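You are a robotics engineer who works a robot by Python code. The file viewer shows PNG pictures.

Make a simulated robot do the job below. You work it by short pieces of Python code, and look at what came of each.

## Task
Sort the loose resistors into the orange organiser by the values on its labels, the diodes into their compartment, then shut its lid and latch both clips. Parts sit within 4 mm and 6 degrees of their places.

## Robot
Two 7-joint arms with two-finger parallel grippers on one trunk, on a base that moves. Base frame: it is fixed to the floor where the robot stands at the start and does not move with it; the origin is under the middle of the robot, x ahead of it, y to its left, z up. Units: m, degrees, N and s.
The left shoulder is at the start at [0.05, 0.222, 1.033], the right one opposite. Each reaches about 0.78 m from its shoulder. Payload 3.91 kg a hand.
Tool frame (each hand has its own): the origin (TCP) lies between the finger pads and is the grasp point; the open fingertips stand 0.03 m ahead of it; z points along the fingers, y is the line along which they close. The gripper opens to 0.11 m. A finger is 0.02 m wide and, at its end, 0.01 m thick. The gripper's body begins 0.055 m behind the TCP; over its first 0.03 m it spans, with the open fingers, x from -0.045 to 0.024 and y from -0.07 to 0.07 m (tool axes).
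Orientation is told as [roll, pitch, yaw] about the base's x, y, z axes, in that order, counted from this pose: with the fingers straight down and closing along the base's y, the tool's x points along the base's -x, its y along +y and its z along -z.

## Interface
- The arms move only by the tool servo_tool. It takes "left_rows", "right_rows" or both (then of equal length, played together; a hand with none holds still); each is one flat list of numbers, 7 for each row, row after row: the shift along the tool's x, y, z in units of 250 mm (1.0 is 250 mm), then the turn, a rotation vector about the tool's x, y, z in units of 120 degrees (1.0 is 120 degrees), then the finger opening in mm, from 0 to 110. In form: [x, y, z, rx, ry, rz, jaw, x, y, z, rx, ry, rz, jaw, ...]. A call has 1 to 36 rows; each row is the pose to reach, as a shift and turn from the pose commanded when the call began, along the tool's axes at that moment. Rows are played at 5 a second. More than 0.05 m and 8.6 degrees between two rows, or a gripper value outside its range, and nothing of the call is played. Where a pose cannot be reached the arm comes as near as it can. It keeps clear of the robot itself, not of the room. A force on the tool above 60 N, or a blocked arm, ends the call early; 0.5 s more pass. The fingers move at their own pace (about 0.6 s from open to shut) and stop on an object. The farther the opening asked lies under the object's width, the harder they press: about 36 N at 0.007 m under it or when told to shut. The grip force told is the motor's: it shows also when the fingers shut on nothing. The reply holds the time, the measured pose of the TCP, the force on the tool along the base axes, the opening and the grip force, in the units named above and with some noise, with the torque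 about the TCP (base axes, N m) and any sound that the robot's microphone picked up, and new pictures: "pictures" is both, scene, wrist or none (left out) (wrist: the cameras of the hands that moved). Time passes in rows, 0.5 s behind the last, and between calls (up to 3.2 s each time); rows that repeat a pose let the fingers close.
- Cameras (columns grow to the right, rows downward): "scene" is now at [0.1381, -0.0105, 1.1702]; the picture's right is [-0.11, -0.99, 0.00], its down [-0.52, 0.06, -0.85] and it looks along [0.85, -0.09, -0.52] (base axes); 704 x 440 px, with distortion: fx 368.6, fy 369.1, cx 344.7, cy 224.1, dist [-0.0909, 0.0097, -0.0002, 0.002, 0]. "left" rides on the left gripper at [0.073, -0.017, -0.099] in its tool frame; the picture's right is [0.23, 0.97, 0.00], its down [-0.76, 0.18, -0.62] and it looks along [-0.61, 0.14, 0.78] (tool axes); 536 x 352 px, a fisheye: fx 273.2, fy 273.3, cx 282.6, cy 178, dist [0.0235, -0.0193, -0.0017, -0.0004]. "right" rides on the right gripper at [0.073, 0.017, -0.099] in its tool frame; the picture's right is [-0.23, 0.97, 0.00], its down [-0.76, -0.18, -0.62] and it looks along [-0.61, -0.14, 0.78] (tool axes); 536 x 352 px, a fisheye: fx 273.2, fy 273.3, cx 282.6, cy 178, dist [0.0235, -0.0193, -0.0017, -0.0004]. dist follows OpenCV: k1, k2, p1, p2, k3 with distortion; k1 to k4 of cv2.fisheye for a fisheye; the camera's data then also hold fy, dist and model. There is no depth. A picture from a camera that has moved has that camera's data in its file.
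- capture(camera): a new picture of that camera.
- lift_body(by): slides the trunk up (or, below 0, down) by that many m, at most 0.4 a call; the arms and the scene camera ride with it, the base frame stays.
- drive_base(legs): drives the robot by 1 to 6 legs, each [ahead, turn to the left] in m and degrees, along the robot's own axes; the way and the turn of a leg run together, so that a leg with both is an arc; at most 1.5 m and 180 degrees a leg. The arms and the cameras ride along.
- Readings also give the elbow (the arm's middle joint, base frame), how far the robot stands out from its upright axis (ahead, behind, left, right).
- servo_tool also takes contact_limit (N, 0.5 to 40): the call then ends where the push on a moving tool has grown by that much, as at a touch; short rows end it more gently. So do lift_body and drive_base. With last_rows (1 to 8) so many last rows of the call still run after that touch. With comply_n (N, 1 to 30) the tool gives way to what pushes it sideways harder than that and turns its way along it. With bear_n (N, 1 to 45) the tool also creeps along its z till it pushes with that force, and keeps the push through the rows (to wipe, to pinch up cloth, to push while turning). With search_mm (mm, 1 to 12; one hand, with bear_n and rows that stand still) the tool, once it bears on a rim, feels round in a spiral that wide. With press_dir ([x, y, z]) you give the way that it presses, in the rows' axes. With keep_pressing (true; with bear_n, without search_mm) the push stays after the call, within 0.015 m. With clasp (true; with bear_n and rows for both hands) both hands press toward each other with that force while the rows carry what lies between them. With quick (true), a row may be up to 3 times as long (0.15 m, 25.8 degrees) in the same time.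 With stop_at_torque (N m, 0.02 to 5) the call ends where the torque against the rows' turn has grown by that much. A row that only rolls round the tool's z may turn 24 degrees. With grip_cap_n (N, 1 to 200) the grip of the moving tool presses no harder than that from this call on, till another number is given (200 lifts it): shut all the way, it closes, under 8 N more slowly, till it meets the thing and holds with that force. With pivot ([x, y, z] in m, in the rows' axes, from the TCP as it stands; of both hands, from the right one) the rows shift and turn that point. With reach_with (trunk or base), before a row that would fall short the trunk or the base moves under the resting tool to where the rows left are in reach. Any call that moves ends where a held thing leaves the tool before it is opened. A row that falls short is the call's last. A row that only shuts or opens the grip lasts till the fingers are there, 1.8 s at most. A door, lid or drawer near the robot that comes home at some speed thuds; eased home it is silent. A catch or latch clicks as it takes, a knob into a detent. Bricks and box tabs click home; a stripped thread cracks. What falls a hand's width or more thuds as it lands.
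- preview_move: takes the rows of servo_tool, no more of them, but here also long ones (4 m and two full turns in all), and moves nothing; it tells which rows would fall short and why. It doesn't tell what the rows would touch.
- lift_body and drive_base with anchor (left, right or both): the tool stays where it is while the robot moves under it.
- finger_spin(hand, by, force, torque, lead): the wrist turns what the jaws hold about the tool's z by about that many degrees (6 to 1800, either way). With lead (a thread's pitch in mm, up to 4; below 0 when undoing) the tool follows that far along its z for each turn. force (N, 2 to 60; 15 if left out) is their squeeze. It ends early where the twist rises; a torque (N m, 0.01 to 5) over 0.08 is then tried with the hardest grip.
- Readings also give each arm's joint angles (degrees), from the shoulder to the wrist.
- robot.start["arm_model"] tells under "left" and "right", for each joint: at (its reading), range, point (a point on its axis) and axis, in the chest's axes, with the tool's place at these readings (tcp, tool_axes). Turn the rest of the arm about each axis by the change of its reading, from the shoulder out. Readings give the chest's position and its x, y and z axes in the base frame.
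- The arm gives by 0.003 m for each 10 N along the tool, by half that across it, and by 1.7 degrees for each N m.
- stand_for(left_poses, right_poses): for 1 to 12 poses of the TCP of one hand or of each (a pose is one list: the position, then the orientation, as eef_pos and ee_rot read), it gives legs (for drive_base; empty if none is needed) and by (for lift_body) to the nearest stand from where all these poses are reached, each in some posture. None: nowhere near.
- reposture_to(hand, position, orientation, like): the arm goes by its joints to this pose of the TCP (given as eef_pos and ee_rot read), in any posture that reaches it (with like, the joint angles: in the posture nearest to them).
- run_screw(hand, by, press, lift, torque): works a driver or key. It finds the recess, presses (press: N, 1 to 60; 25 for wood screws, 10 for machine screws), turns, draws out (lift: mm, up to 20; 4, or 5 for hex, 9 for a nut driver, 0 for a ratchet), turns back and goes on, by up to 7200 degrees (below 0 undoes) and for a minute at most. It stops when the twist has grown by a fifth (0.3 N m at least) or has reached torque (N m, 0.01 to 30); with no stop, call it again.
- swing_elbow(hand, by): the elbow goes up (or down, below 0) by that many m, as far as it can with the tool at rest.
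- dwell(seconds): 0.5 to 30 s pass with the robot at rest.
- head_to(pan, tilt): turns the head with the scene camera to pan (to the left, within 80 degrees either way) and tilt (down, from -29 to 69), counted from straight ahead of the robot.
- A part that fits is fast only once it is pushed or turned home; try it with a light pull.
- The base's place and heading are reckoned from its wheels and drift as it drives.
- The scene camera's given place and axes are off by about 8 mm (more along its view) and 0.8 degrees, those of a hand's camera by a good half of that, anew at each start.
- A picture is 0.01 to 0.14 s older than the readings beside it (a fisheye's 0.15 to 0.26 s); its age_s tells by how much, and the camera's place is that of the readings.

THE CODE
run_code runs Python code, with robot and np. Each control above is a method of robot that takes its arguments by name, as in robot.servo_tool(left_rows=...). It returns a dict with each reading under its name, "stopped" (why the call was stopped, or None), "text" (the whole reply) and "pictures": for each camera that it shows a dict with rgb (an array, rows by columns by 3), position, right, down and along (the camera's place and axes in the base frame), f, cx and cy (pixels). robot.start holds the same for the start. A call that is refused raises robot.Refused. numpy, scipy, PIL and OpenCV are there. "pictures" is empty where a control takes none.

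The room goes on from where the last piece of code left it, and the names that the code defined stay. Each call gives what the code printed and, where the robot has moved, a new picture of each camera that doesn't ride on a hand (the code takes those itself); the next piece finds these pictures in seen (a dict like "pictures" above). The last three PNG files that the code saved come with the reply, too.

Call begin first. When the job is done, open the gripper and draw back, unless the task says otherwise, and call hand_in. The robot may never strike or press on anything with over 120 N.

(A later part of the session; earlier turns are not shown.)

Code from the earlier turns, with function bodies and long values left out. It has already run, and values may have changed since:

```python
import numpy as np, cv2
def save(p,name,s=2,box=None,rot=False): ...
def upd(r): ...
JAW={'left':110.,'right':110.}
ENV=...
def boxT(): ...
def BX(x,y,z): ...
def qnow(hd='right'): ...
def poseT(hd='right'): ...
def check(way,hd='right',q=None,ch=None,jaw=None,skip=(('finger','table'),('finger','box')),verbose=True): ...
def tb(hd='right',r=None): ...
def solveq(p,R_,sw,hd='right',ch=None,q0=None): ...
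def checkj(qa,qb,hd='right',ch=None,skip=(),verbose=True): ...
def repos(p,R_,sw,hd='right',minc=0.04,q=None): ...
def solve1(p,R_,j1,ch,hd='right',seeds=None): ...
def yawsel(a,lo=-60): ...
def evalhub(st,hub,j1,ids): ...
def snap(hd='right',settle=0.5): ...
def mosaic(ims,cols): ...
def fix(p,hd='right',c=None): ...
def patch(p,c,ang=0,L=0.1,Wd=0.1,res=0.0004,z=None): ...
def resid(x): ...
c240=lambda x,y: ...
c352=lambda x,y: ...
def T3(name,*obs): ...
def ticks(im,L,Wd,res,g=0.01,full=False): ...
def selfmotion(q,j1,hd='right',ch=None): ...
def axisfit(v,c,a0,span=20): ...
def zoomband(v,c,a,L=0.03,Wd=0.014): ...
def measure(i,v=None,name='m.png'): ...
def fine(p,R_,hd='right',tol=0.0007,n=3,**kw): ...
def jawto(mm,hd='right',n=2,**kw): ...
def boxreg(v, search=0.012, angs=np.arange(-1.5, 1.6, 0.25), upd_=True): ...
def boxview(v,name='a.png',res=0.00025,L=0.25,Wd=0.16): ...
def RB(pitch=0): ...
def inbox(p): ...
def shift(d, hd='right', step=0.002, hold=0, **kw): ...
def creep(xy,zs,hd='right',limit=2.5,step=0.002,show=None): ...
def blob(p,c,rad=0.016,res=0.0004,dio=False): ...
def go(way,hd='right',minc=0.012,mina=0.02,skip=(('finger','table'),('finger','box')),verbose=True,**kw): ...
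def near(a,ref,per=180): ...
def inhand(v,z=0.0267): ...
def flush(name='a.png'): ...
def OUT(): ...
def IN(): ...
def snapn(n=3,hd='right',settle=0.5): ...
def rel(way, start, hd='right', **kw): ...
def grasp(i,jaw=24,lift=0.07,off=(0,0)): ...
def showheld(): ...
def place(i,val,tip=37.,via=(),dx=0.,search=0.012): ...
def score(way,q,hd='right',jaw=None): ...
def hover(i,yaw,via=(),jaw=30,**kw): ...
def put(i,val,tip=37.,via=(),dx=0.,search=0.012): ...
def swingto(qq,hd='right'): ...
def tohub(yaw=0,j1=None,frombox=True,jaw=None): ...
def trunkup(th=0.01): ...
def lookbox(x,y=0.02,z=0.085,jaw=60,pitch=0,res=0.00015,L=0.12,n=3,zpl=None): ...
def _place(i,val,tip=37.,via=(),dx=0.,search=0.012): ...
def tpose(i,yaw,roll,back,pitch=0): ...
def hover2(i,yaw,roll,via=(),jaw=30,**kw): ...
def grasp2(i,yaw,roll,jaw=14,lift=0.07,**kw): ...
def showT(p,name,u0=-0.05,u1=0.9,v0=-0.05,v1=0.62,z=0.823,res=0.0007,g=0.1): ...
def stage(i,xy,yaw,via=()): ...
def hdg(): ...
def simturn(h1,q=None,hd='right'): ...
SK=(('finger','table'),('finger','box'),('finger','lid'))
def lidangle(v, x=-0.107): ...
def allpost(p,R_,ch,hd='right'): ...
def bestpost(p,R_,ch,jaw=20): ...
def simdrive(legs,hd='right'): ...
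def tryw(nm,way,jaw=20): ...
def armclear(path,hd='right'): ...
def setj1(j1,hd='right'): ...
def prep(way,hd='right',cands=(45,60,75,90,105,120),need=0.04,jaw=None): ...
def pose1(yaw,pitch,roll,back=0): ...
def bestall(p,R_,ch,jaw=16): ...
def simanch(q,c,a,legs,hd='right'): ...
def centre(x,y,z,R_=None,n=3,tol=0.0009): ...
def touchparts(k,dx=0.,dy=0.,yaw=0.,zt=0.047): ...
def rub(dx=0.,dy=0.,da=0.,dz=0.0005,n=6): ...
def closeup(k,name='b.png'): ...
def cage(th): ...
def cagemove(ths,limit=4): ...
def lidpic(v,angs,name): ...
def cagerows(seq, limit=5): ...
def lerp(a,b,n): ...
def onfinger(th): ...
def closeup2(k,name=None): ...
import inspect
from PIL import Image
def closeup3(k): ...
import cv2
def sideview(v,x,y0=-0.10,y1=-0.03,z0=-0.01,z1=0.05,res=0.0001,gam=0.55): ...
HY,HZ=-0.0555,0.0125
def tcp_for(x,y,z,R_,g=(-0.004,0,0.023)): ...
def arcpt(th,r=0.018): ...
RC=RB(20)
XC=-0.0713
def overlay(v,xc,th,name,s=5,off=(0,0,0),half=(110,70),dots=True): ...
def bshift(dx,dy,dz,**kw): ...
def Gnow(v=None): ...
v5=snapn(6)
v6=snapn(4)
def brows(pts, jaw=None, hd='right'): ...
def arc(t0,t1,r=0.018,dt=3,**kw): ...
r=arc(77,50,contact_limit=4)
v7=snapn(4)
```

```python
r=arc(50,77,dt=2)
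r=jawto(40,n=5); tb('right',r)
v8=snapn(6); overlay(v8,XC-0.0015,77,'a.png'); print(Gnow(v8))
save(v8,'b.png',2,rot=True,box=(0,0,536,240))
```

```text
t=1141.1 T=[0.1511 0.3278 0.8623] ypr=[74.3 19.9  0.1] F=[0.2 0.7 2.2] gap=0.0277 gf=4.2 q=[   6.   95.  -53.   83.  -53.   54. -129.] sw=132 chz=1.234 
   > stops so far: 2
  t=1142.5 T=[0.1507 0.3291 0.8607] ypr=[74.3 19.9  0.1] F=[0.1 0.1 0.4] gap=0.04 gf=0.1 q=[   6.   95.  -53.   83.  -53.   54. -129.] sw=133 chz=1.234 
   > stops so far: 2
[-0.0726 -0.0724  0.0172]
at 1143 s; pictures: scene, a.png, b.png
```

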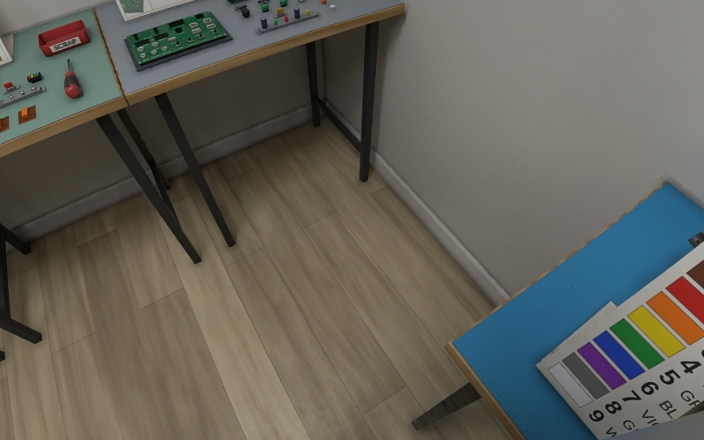

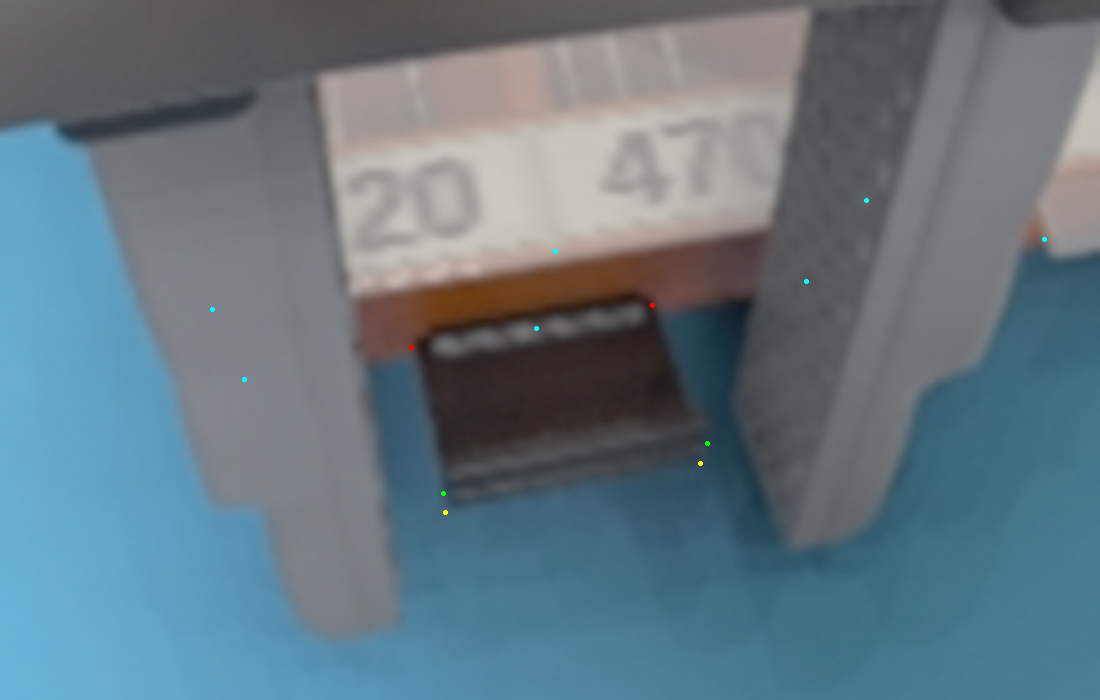

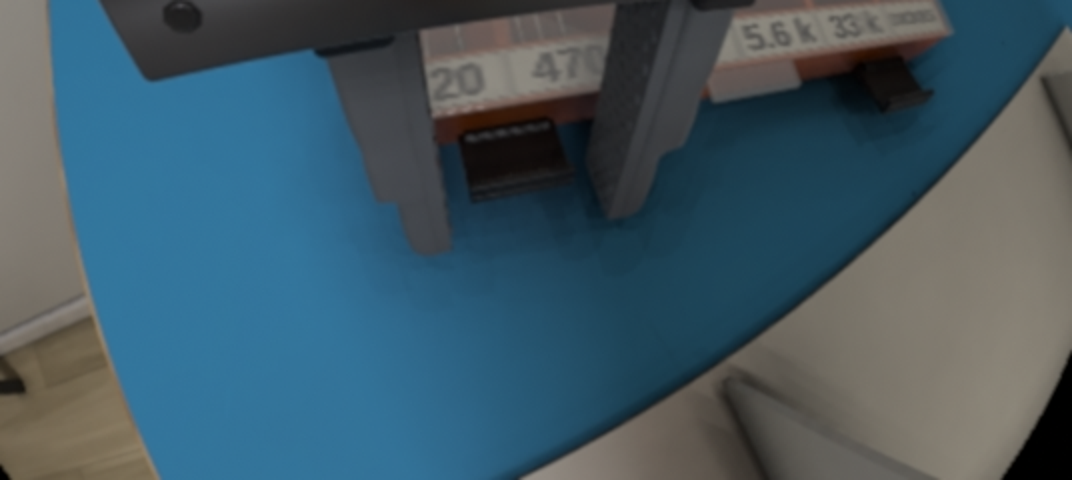

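```python
from scipy.spatial.transform import Rotation as Rot
def hingeway(phi,xc,off=(0,0,0),dphi=2.0):
    p0,R0=poseT(); H=BX(xc,HY+off[1],HZ+off[2]); a=boxT()[1][:,0]
    n=max(1,int(np.ceil(abs(phi)/dphi))); way=[]; rows=[]
    for f in np.linspace(0,phi,n+1)[1:]:
        Q=Rot.from_rotvec(-np.radians(f)*a).as_matrix()
        p=H+Q@(p0-H); way.append((p,Q@R0))
        rows+=list(R0.T@(p-p0)/0.25)+list(R0.T@a*(-f/120.))+[JAW['right']]
    return way,[float(x) for x in rows]
r=bshift(0.0003,-0.0015,0,step=0.001)
for phi in (22,30):
    w,rows=hingeway(phi,XC); _=check(w[::3]+w[-1:],skip=SK)
print(Gnow())
a=np.asarray(v7['rgb']).astype(float); b=np.asarray(v8['rgb']).astype(float)
Image.fromarray(np.vstack([cv2.resize(x[100:240,60:360][::-1,::-1],None,fx=3.5,fy=3.5,interpolation=cv2.INTER_CUBIC).clip(0,255) for x in (a,b)]).astype(np.uint8)).save('a.png')
```

```text
sim q=[  13.   79.  -49.   53.  -47.   87. -144.] sw=119 err=0.0000 limit J6:28 | elbow-chart:0 fore-chart:8 upper-chart:9 hand-lid:33
  sim q=[  21.   70.  -49.   35.  -52.  102. -149.] sw=110 err=0.0000 limit J6:13 | elbow-chart:-34 upper-chart:-19 fore-chart:-15 hand-lid:22
[-0.0712 -0.0731  0.016 ]
at 1144 s; pictures: scene, a.png
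```

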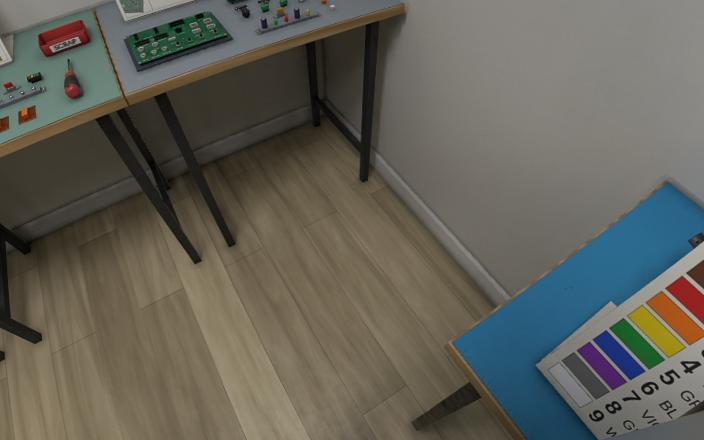

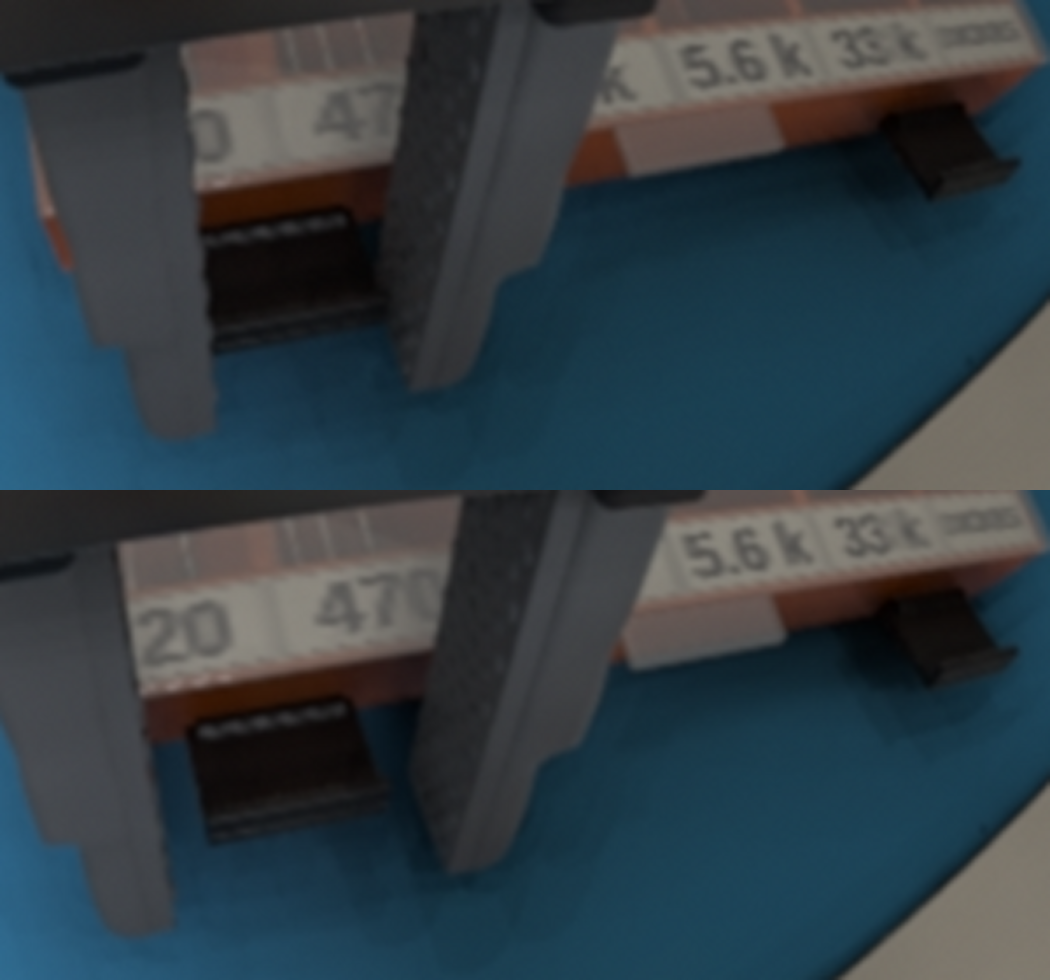

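```python
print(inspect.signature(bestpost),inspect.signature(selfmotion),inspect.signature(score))
y,z=arcpt(77)
for xc in (-0.0713,0.0713):
    for pit in (-5,0,5,10,15,20,25,30,35,40):
        R_=RB(pit); p=tcp_for(xc,y,z,R_)
        way=[(tcp_for(-0.0713,y,z+0.04,RC),RC),(tcp_for(xc,y,z+0.04,RC),RC),(tcp_for(xc,y,z,RC),RC),(p,R_)]
        o=check(way,skip=SK,verbose=False)
        print(xc,pit,o[0].round(0),round(o[2]*1000),sorted([(round(v_*1000),k) for k,v_ in o[4].items()])[:2])
```

```text
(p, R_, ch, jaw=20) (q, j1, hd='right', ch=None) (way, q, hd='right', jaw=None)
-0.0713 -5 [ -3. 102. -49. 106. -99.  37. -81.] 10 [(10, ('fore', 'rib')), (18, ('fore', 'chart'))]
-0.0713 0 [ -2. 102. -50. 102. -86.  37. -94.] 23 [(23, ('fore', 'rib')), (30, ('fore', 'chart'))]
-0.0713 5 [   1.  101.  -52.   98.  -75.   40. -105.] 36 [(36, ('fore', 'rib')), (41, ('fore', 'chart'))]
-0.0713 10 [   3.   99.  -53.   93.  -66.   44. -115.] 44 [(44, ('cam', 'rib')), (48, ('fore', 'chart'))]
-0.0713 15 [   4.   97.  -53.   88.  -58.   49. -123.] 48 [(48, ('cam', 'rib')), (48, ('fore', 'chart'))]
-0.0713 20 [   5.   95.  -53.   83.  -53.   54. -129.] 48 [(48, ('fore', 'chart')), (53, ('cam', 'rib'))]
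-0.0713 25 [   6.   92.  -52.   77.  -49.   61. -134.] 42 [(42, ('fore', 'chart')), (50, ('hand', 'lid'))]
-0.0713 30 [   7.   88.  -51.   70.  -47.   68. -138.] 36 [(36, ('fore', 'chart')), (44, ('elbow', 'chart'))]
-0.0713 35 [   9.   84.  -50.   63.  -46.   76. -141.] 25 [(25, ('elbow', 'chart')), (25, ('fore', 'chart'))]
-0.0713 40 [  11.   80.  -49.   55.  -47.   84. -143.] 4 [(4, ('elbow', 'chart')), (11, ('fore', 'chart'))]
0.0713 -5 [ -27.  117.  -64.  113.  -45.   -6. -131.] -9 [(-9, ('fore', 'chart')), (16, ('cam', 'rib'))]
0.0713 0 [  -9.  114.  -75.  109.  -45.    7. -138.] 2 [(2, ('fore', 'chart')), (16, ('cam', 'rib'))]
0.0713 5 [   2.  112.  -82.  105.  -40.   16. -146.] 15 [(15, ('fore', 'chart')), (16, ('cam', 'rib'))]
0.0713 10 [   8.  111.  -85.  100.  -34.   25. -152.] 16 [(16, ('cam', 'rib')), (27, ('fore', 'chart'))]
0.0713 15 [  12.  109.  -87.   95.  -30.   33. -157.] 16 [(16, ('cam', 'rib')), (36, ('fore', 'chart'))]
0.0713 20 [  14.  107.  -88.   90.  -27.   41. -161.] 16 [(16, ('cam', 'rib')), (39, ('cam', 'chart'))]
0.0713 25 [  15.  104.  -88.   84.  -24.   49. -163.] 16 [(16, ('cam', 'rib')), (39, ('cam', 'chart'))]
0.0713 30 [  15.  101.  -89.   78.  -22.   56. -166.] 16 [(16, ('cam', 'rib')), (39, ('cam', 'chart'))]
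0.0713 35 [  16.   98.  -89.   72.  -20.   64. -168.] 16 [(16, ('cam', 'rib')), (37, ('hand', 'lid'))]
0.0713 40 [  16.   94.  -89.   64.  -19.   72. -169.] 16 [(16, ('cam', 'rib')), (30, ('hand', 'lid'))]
at 1144 s; pictures: none, as the robot has not moved
```

```python
def turnabout(P,phi,extra=(0,0,0),dphi=2.5,minc=0.015,**kw):
    p0,R0=poseT(); a=boxT()[1][:,0]; ex=boxT()[1]@np.array(extra,float)
    n=max(1,int(np.ceil(abs(phi)/dphi))); way=[]; rows=[]
    for s in np.linspace(0,1,n+1)[1:]:
        f=phi*s; Q=Rot.from_rotvec(-np.radians(f)*a).as_matrix()
        p=P+Q@(p0-P)+ex*s; way.append((p,Q@R0))
        rows+=list(R0.T@(p-p0)/0.25)+list(R0.T@a*(-f/120.))+[JAW['right']]
    o=check(way[::3]+way[-1:],skip=SK,verbose=False); assert o[2]>minc and o[1]<0.003,(o[1],o[2])
    res=upd(robot.servo_tool(right_rows=[float(x) for x in rows],**kw)); tb('right',res); print('   clr',round(o[2]*1000)); return res
p0,R0=poseT()
r=turnabout(p0+R0@[-0.004,0,0.023],-17,contact_limit=3)
v9=snapn(6); overlay(v9,XC,77,'a.png'); print(Gnow(v9))
```

```text
Traceback (most recent call last):
  File "code142", line 11, in <module>
    r=turnabout(p0+R0@[-0.004,0,0.023],-17,contact_limit=3)
  File "code142", line 8, in turnabout
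    o=check(way[::3]+way[-1:],skip=SK,verbose=False); assert o[2]>minc and o[1]<0.003,(o[1],o[2])
                                                             ^^^^^^^^^^^^^^^^^^^^^^^^
AssertionError: (np.float64(0.07235252566826497), -0.0015298787713473455)
at 1144 s; pictures: none, as the robot has not moved
```

```python
p0,R0=poseT(); print(p0,R0, qnow('right'))
P=p0+R0@[-0.004,0,0.023]; a=boxT()[1][:,0]
def mk(phi):
    Q=Rot.from_rotvec(-np.radians(phi)*a).as_matrix(); return (P+Q@(p0-P),Q@R0)
for ph in (-2,-5,-10,-17):
    print(ph,mk(ph)[0]); _=check([mk(ph)],skip=SK)
_=check([mk(-2.4),mk(-9.7),mk(-17),mk(-17)],skip=SK)
```

```text
[0.1517 0.3281 0.8596] [[ 0.8386 -0.5059  0.2018]
 [-0.3659 -0.7978 -0.4792]
 [ 0.4035  0.328  -0.8542]] [   5.5   95.   -53.5   83.2  -52.8   54.  -129.2]
-2 [0.1515 0.3274 0.8599]
  sim q=[   4.   78.  -30.   71.  -81.   89. -172.] sw=105 err=0.0738 limit J7:0 | elbow-chart:-3 fore-chart:4 upper-chart:7 fore-rib:36
-5 [0.1512 0.3263 0.8603]
  sim q=[   7.   81.  -36.   75.  -80.   84. -172.] sw=109 err=0.0635 limit J7:0 | elbow-chart:11 fore-chart:14 upper-chart:18 cam-rib:39
-10 [0.1507 0.3244 0.8608]
  sim q=[  10.   84.  -43.   80.  -81.   79. -172.] sw=113 err=0.0442 limit J7:0 | fore-chart:22 elbow-chart:26 upper-chart:30 cam-rib:34
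-17 [0.1499 0.3218 0.8613]
  sim q=[  12.   87.  -47.   87.  -87.   75. -172.] sw=115 err=0.0139 limit J7:0 | fore-chart:23 cam-rib:25 elbow-chart:38 fore-rib:38
  sim q=[  -5.   85.  -28.   87.  -89.   77. -172.] sw=112 err=0.0725 limit J7:0 | elbow-chart:-2 fore-chart:6 upper-chart:9 cam-rib:25
at 1144 s; pictures: none, as the robot has not moved
```

```python
import types,dis
def globs(code):
    s={i.argval for i in dis.get_instructions(code) if i.opname=='LOAD_GLOBAL'}
    for c in code.co_consts:
        if isinstance(c,types.CodeType): s|=globs(c)
    return s
mine={'A','B','P','a','b','w','y','z','r','o','way','rows','Rot','arc','mk','RC','XC','HY','HZ','overlay','v','ims','f','fn','p','p0','pit','R_','xc','phi','ph','R0','sideview','brows','bshift','Gnow','arcpt','tcp_for','hingeway','turnabout','v1','v2','v3','v4','v5','v6','v7','v8','Image','globs','mine'}
for k_,f_ in list(globals().items()):
    if isinstance(f_,types.FunctionType) and f_.__globals__ is globals():
        c_=globs(f_.__code__)&mine-{'Image'}
        if c_: print(k_,c_)
R0=np.diag([-1.,1.,-1.])
print(poseT()[1].round(3)); print(RB(20).round(3)); tb()
```

```text
rot2R {'R0', 'Rot'}
R2rot {'R0', 'Rot'}
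ik {'Rot'}
mkrows {'Rot'}
dik {'Rot'}
simpath {'Rot'}
TR {'Rot'}
Rt_ {'R0', 'Rot'}
chT {'Rot'}
boxT {'Rot'}
swik {'Rot'}
ypr {'R0', 'Rot'}
solveq {'Rot'}
solve1 {'Rot'}
fix {'Rot'}
fine {'Rot'}
arcpt {'HY', 'HZ'}
overlay {'HY', 'HZ'}
arc {'arcpt', 'brows'}
hingeway {'HY', 'Rot', 'HZ'}
turnabout {'Rot'}
mk {'p0', 'P', 'a', 'R0', 'Rot'}
globs {'globs'}
[[-0.255 -0.963 -0.093]
 [-0.906  0.271 -0.326]
 [ 0.339  0.002 -0.941]]
[[-0.257 -0.962 -0.094]
 [-0.904  0.274 -0.329]
 [ 0.342  0.    -0.94 ]]
  t=1143.6 T=[0.1517 0.3281 0.8596] ypr=[74.3 19.8  0.1] F=[ 0.   0.3 -0.2] gap=0.04 gf=0.0 q=[   6.   95.  -54.   83.  -53.   54. -129.] sw=133 chz=1.234
at 1144 s; pictures: none, as the robot has not moved
```

```python
def GT():
    p_,Rr=poseT(); return p_+Rr@[-0.004,0,0.023]
r=turnabout(GT(),-17,contact_limit=3)
v9=snapn(6); overlay(v9,XC,77,'a.png'); print(Gnow(v9))
```

```text
t=1145.5 T=[0.1488 0.3198 0.8606] ypr=[74.4  2.6  0.3] F=[-0.8  0.2  0.1] gap=0.04 gf=0.2 q=[  -0.  102.  -52.  100.  -80.   38. -100.] sw=137 chz=1.234 
   > stops so far: 2
   clr 30
[-0.0718 -0.0749  0.017 ]
at 1146 s; pictures: scene, a.png
```

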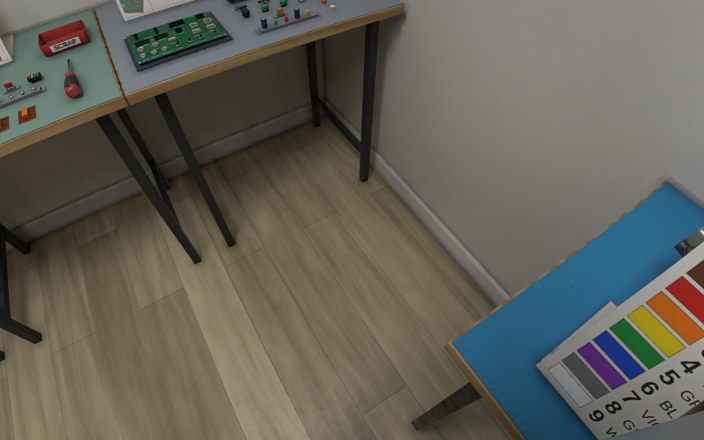

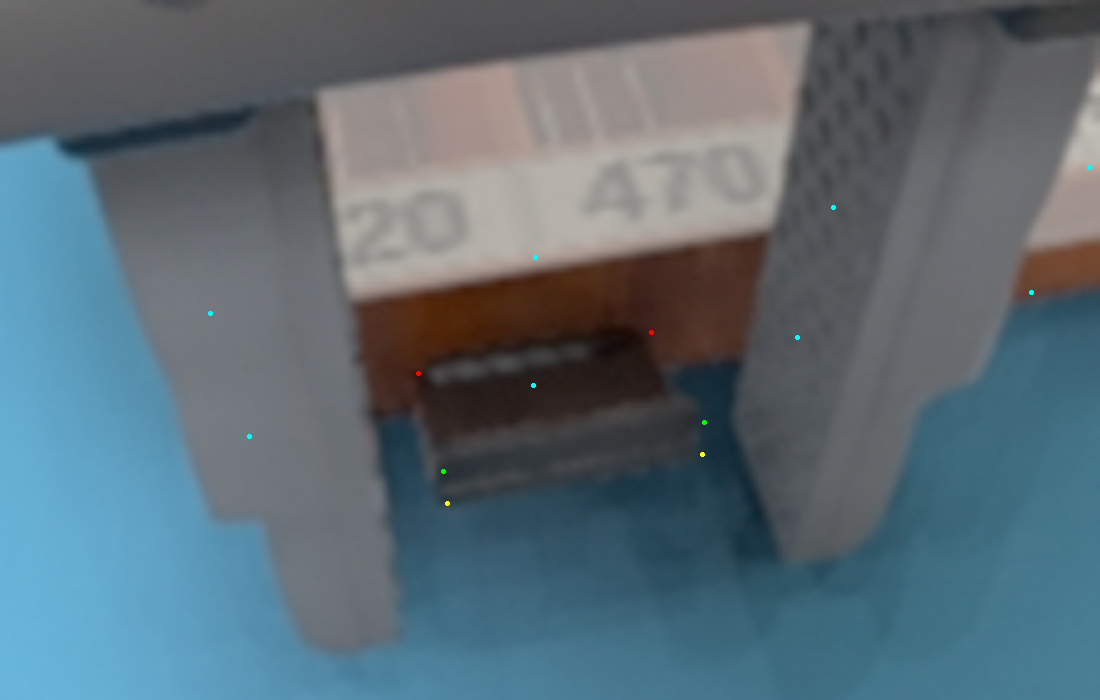

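```python
r=bshift(-0.0005,0.002,0,step=0.001)
r=jawto(33,n=3,grip_cap_n=6); r=jawto(18,n=7,grip_cap_n=6); tb('right',r)
va=snapn(3)
r=turnabout(BX(XC,HY,HZ),15,contact_limit=5)
vb=snapn(3); overlay(vb,XC,62,'a.png'); print(Gnow(vb))
```

```text
t=1150.5 T=[0.15   0.3233 0.8605] ypr=[74.5  2.7  0.4] F=[ 0.2 -1.  -0.6] gap=0.0278 gf=7.8 q=[   0.  101.  -52.   99.  -79.   38. -101.] sw=137 chz=1.234 
   > stops so far: 2
  t=1152.6 T=[0.1509 0.3296 0.8655] ypr=[74.4 18.   0.1] F=[ 0.3  0.8 -2.5] gap=0.0279 gf=7.2 q=[   5.   96.  -53.   85.  -54.   52. -127.] sw=133 chz=1.234 
   > stops so far: 2
   clr 38
[-0.0725 -0.0711  0.022 ]
at 1153 s; pictures: scene, a.png
```

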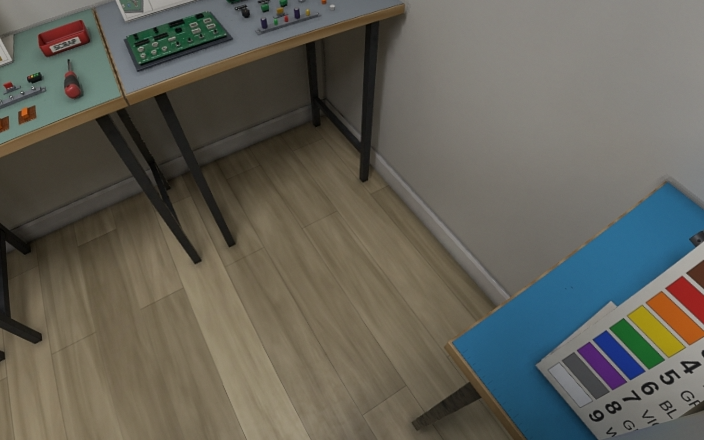

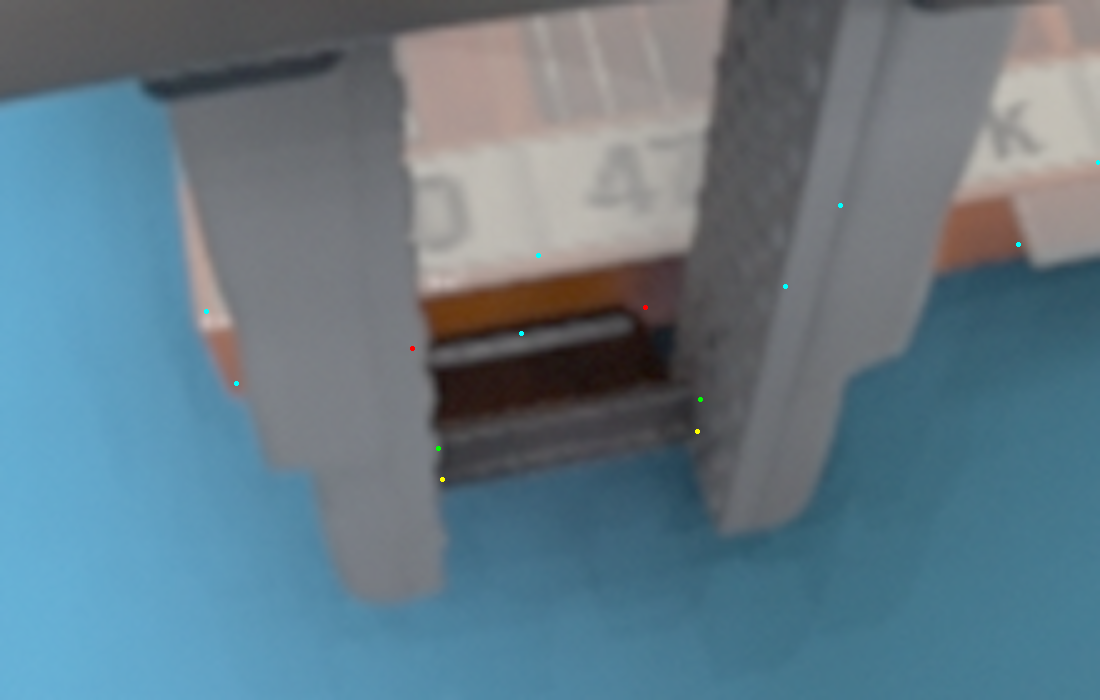

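```python
r=upd(robot.dwell(seconds=1.5)); print(r['right_force'],r.get('right_mean force'),r['right_torque'])
r=turnabout(BX(XC,HY,HZ),15,extra=(0,0.0005,-0.0005),contact_limit=5)
r=upd(robot.dwell(seconds=1.5)); print(r['right_force'],r.get('right_mean force'),r['right_torque'])
vc=snapn(3); I1=overlay(vc,XC,47,'a.png'); print(Gnow(vc))
r=jawto(38,n=5); tb('right',r)
r=upd(robot.dwell(seconds=1.5)); print(r['right_force'],r.get('right_mean force'),r['right_torque'])
vd=snapn(3); I2=overlay(vd,XC,47,'b.png'); print(Gnow(vd))
```

```text
[-0.4, -0.4, -1.3] [-0.13, -0.33, -1.55] [-0.05, -0.02, -0.05]
  t=1156.2 T=[0.1543 0.3405 0.8652] ypr=[74.1 33.   0.6] F=[ 0.5  0.3 -1.4] gap=0.0279 gf=7.5 q=[   8.   87.  -50.   65.  -46.   74. -140.] sw=126 chz=1.234 
   > stops so far: 2
   clr 35
[-0.1, 0.2, -1.2] [0.06, -0.17, -1.6] [-0.05, -0.02, 0.02]
[-0.0722 -0.0659  0.023 ]
  t=1159.6 T=[0.1544 0.3402 0.8651] ypr=[74.2 32.8  0.5] F=[0.7 0.7 0.4] gap=0.0379 gf=0.1 q=[   8.   87.  -51.   66.  -46.   74. -140.] sw=126 chz=1.234 
   > stops so far: 2
[-0.2, -0.3, -0.1] [0.1, 0.1, 0.2] [-0.03, -0.02, -0.02]
[-0.0722 -0.0659  0.023 ]
at 1162 s; pictures: scene, a.png, b.png
```

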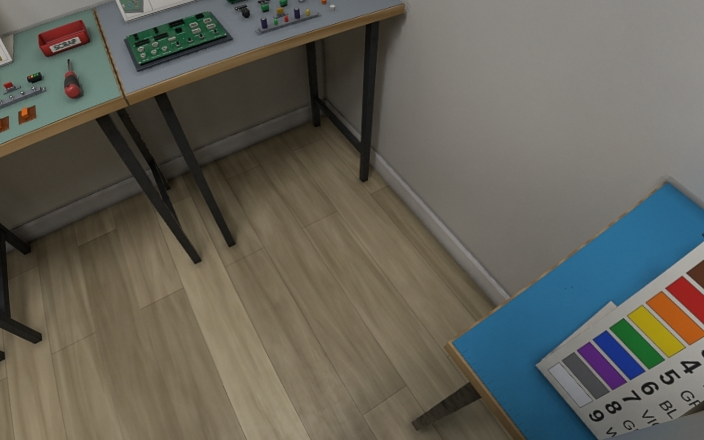

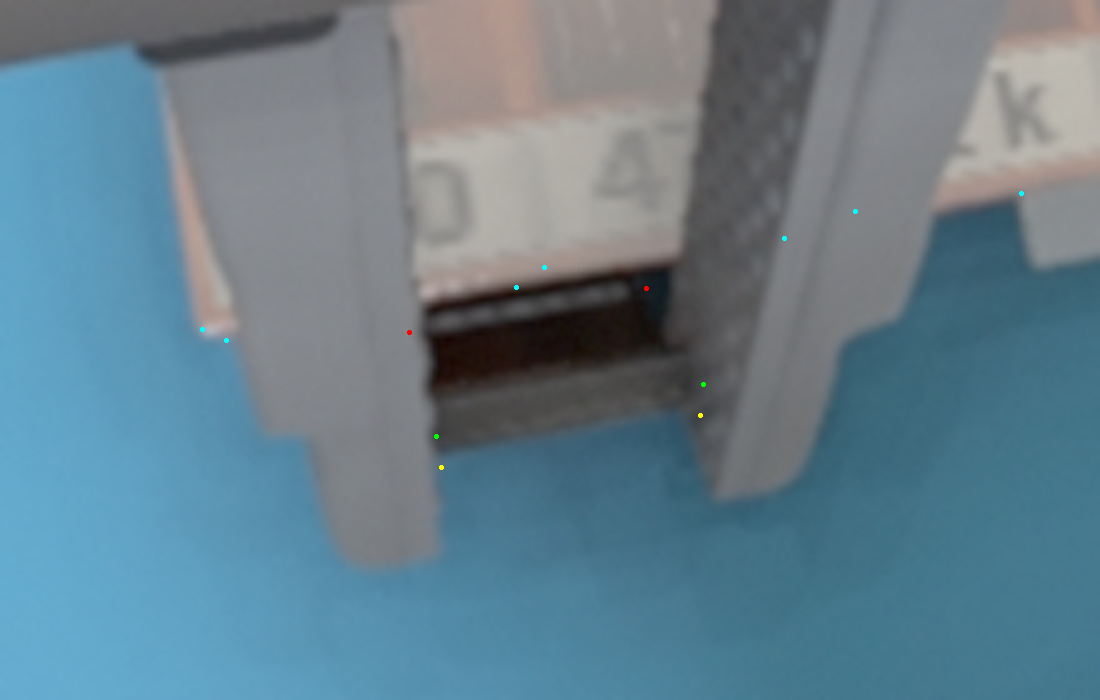

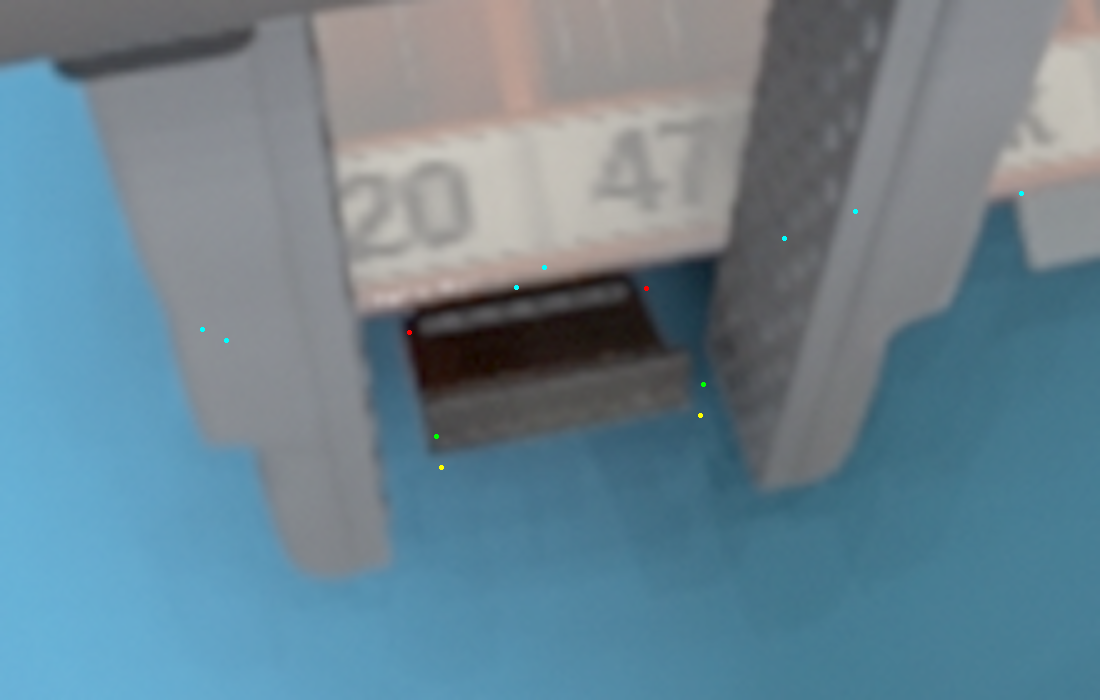

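```python
g=Gnow(); tgt=np.array([-0.0728,*arcpt(45,0.020)]); print(g,tgt)
r=turnabout(GT(),-30,extra=tgt-g+[0,0.001,0],contact_limit=3)
ve=snapn(5); overlay(ve,XC-0.001,45,'a.png'); print(Gnow(ve))
```

```text
[-0.0722 -0.0659  0.023 ] [-0.0728 -0.0696  0.0266]
  t=1164.4 T=[0.1486 0.3272 0.8702] ypr=[74.4  3.1 -0.1] F=[ 0.3 -0.3  0. ] gap=0.0379 gf=0.0 q=[  -1.  103.  -50.  100.  -76.   39. -103.] sw=138 chz=1.234 
   > stops so far: 2
   clr 37
[-0.0737 -0.0677  0.0272]
at 1165 s; pictures: scene, a.png
```

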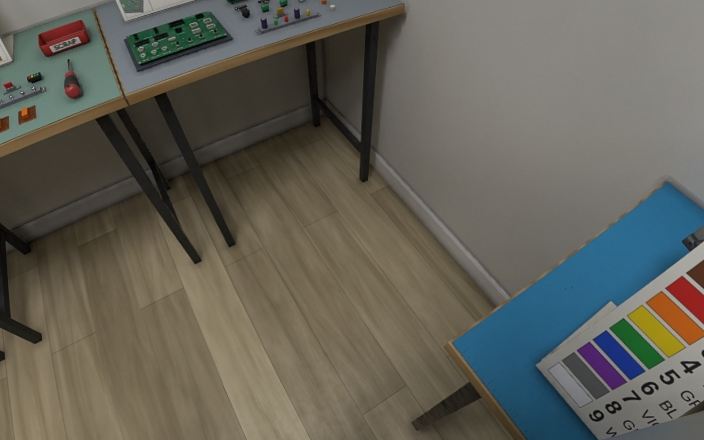

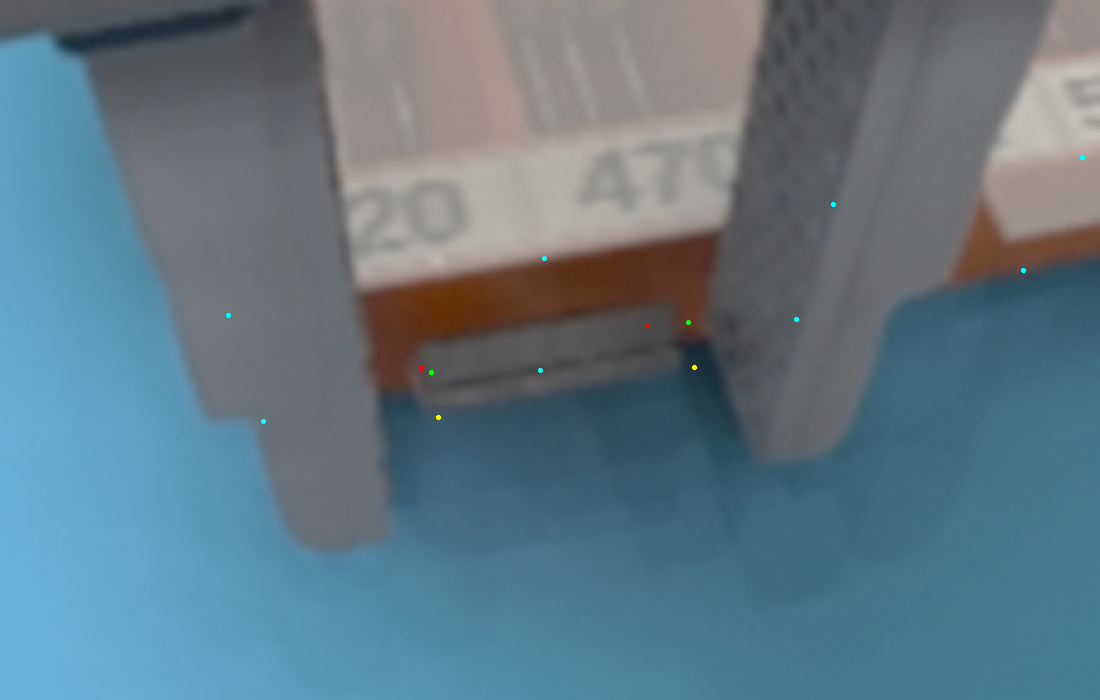

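```python
r=bshift(-0.0004,-0.0008,0,step=0.001)
r=jawto(33,n=3,grip_cap_n=6); r=jawto(18,n=7,grip_cap_n=6); tb('right',r)
r=turnabout(BX(XC,HY,HZ),22,extra=(0,0,-0.0005),contact_limit=4)
r=upd(robot.dwell(seconds=1.0)); print(r.get('right_mean force'),r['right_torque'])
vc=snapn(3); I1=overlay(vc,XC-0.002,20,'a.png'); print(Gnow(vc))
r=jawto(38,n=5); tb('right',r)
vd=snapn(3); I2=overlay(vd,XC-0.002,20,'b.png'); print(Gnow(vd))
```

```text
t=1168.3 T=[0.1481 0.3239 0.8716] ypr=[74.2  2.9  0.4] F=[-0.3  0.2 -0.4] gap=0.0282 gf=7.4 q=[  -1.  103.  -51.  100.  -77.   38. -102.] sw=138 chz=1.234 
   > stops so far: 2
  t=1170.6 T=[0.1521 0.3399 0.8755] ypr=[74.3 25.   0.5] F=[ 0.6 -0.2 -2.3] gap=0.0282 gf=7.5 q=[   7.   93.  -52.   76.  -48.   63. -135.] sw=130 chz=1.234 
   > stops so far: 2
   clr 43
[0.1, -0.21, -1.58] [-0.06, 0.03, -0.08]
[-0.0742 -0.0639  0.0329]
  t=1173.5 T=[0.1515 0.3412 0.8774] ypr=[74.2 24.9  0.5] F=[-0.2  0.5 -0.4] gap=0.0379 gf=0.1 q=[   7.   94.  -52.   76.  -48.   63. -135.] sw=131 chz=1.234 
   > stops so far: 2
[-0.0753 -0.0627  0.0342]
at 1174 s; pictures: scene, a.png, b.png
```

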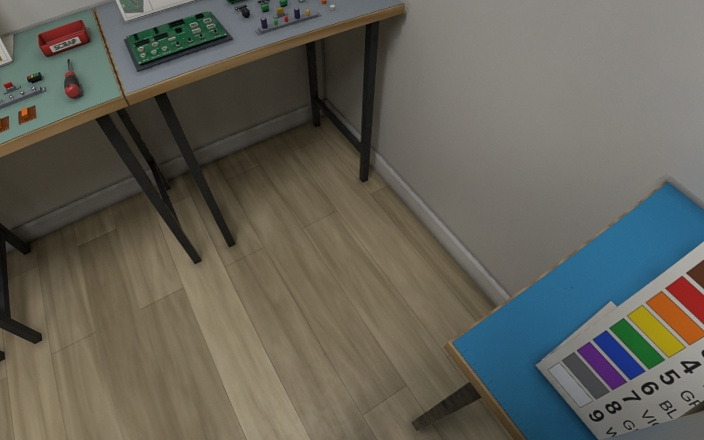

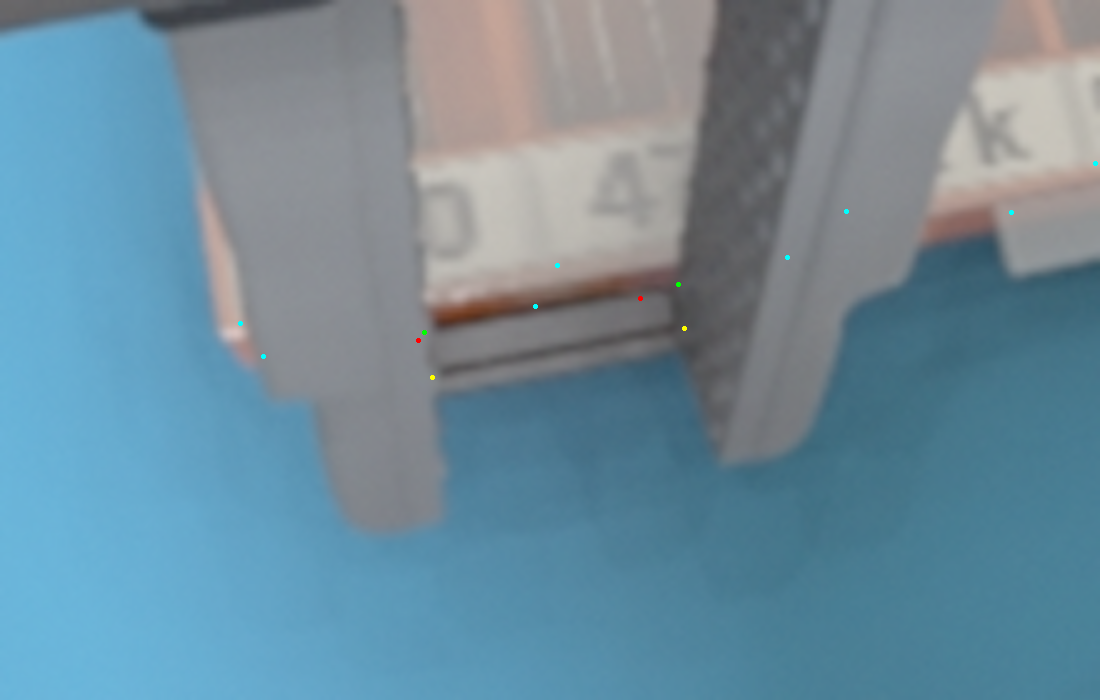

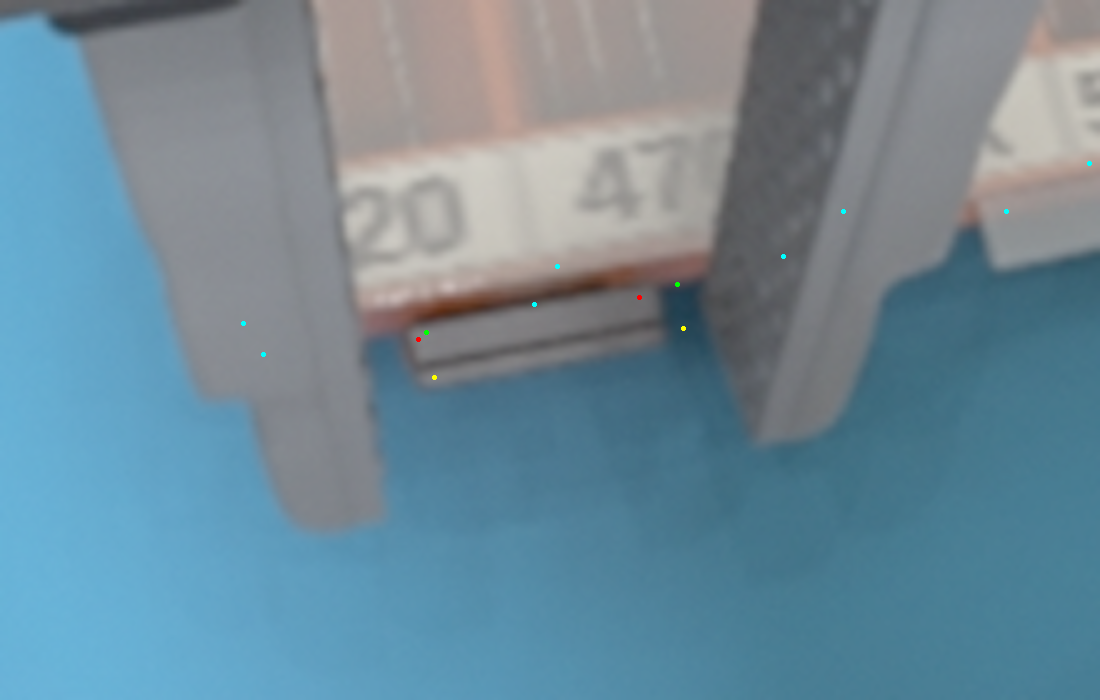

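```python
r=bshift(0,0,0.035,step=0.005,contact_limit=4)
go([(BX(-0.05,-0.02,0.09),RB(10)),(BX(0.017,-0.005,0.085),RB())],jaw=80,skip=SK)
vv=snapn(6); print(boxreg(vv)); boxview(vv,'a.png'); print(ENV['box_c'],ENV['box_a'])
y,z=arcpt(77); RC=RB(20)
_=check([(BX(0.06,-0.02,0.09),RC),(tcp_for(0.0713,y,z+0.028,RC),RC),(tcp_for(0.0713,y,z,RC),RC),(tcp_for(0.0713,y,z,RB(10)),RB(10))],skip=SK)
```

```text
go [0.258 0.367 0.908] ypr=[74.  0. -0.] e=5mm q=[   7.  114.  -73.   95.  -49.   31. -136.] path[cam-rib:38 finger-rib:76] now[fore-chart:78]
  boxreg score 0.92 dx=-2.1 dy=-1.8 da=-0.25
(0.9203969836235046, np.float64(-0.25), -0.0021, -0.0018)
(np.float64(0.2366215989137621), np.float64(0.37390043888526997)) -16.15
  sim q=[  12.  111.  -87.  101.  -39.   26. -148.] sw=163 err=0.0000 limit J7:14 | fore-chart:25 cam-chart:37 cam-rib:45 hand-lid:56
at 1178 s; pictures: scene, a.png
```

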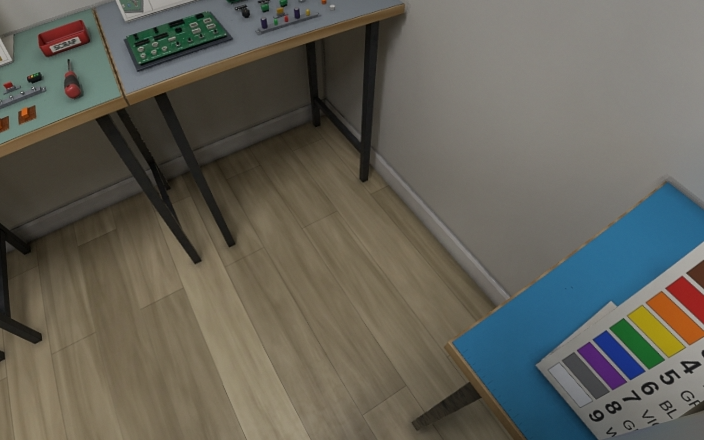

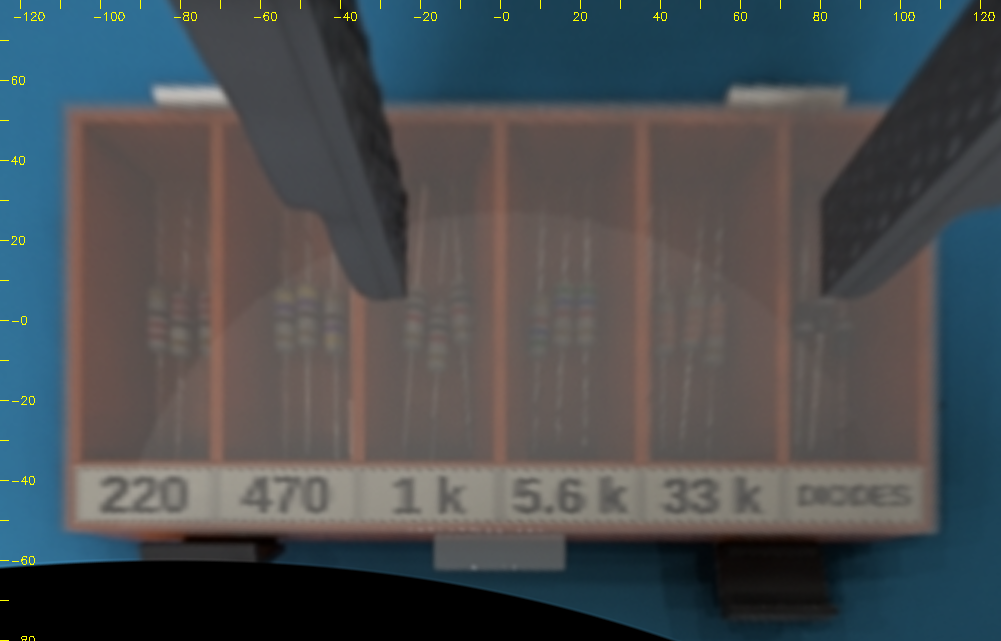

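```python
XR=0.0713
go([(BX(0.06,-0.02,0.09),RC),(tcp_for(XR,y,z+0.028,RC),RC)],jaw=42,skip=SK)
v4=snapn(6); overlay(v4,XR,77,'a.png'); print(Gnow(v4))
save(v4,'b.png',2,rot=True,box=(0,0,536,240))
```

```text
go [0.285 0.287 0.885] ypr=[74. 20. -0.] e=3mm q=[  18.  111.  -89.   94.  -32.   42. -156.] path[cam-chart:43 cam-rib:49] now[fore-chart:49]
[ 0.0703 -0.0733  0.0419]
at 1180 s; pictures: scene, a.png, b.png
```

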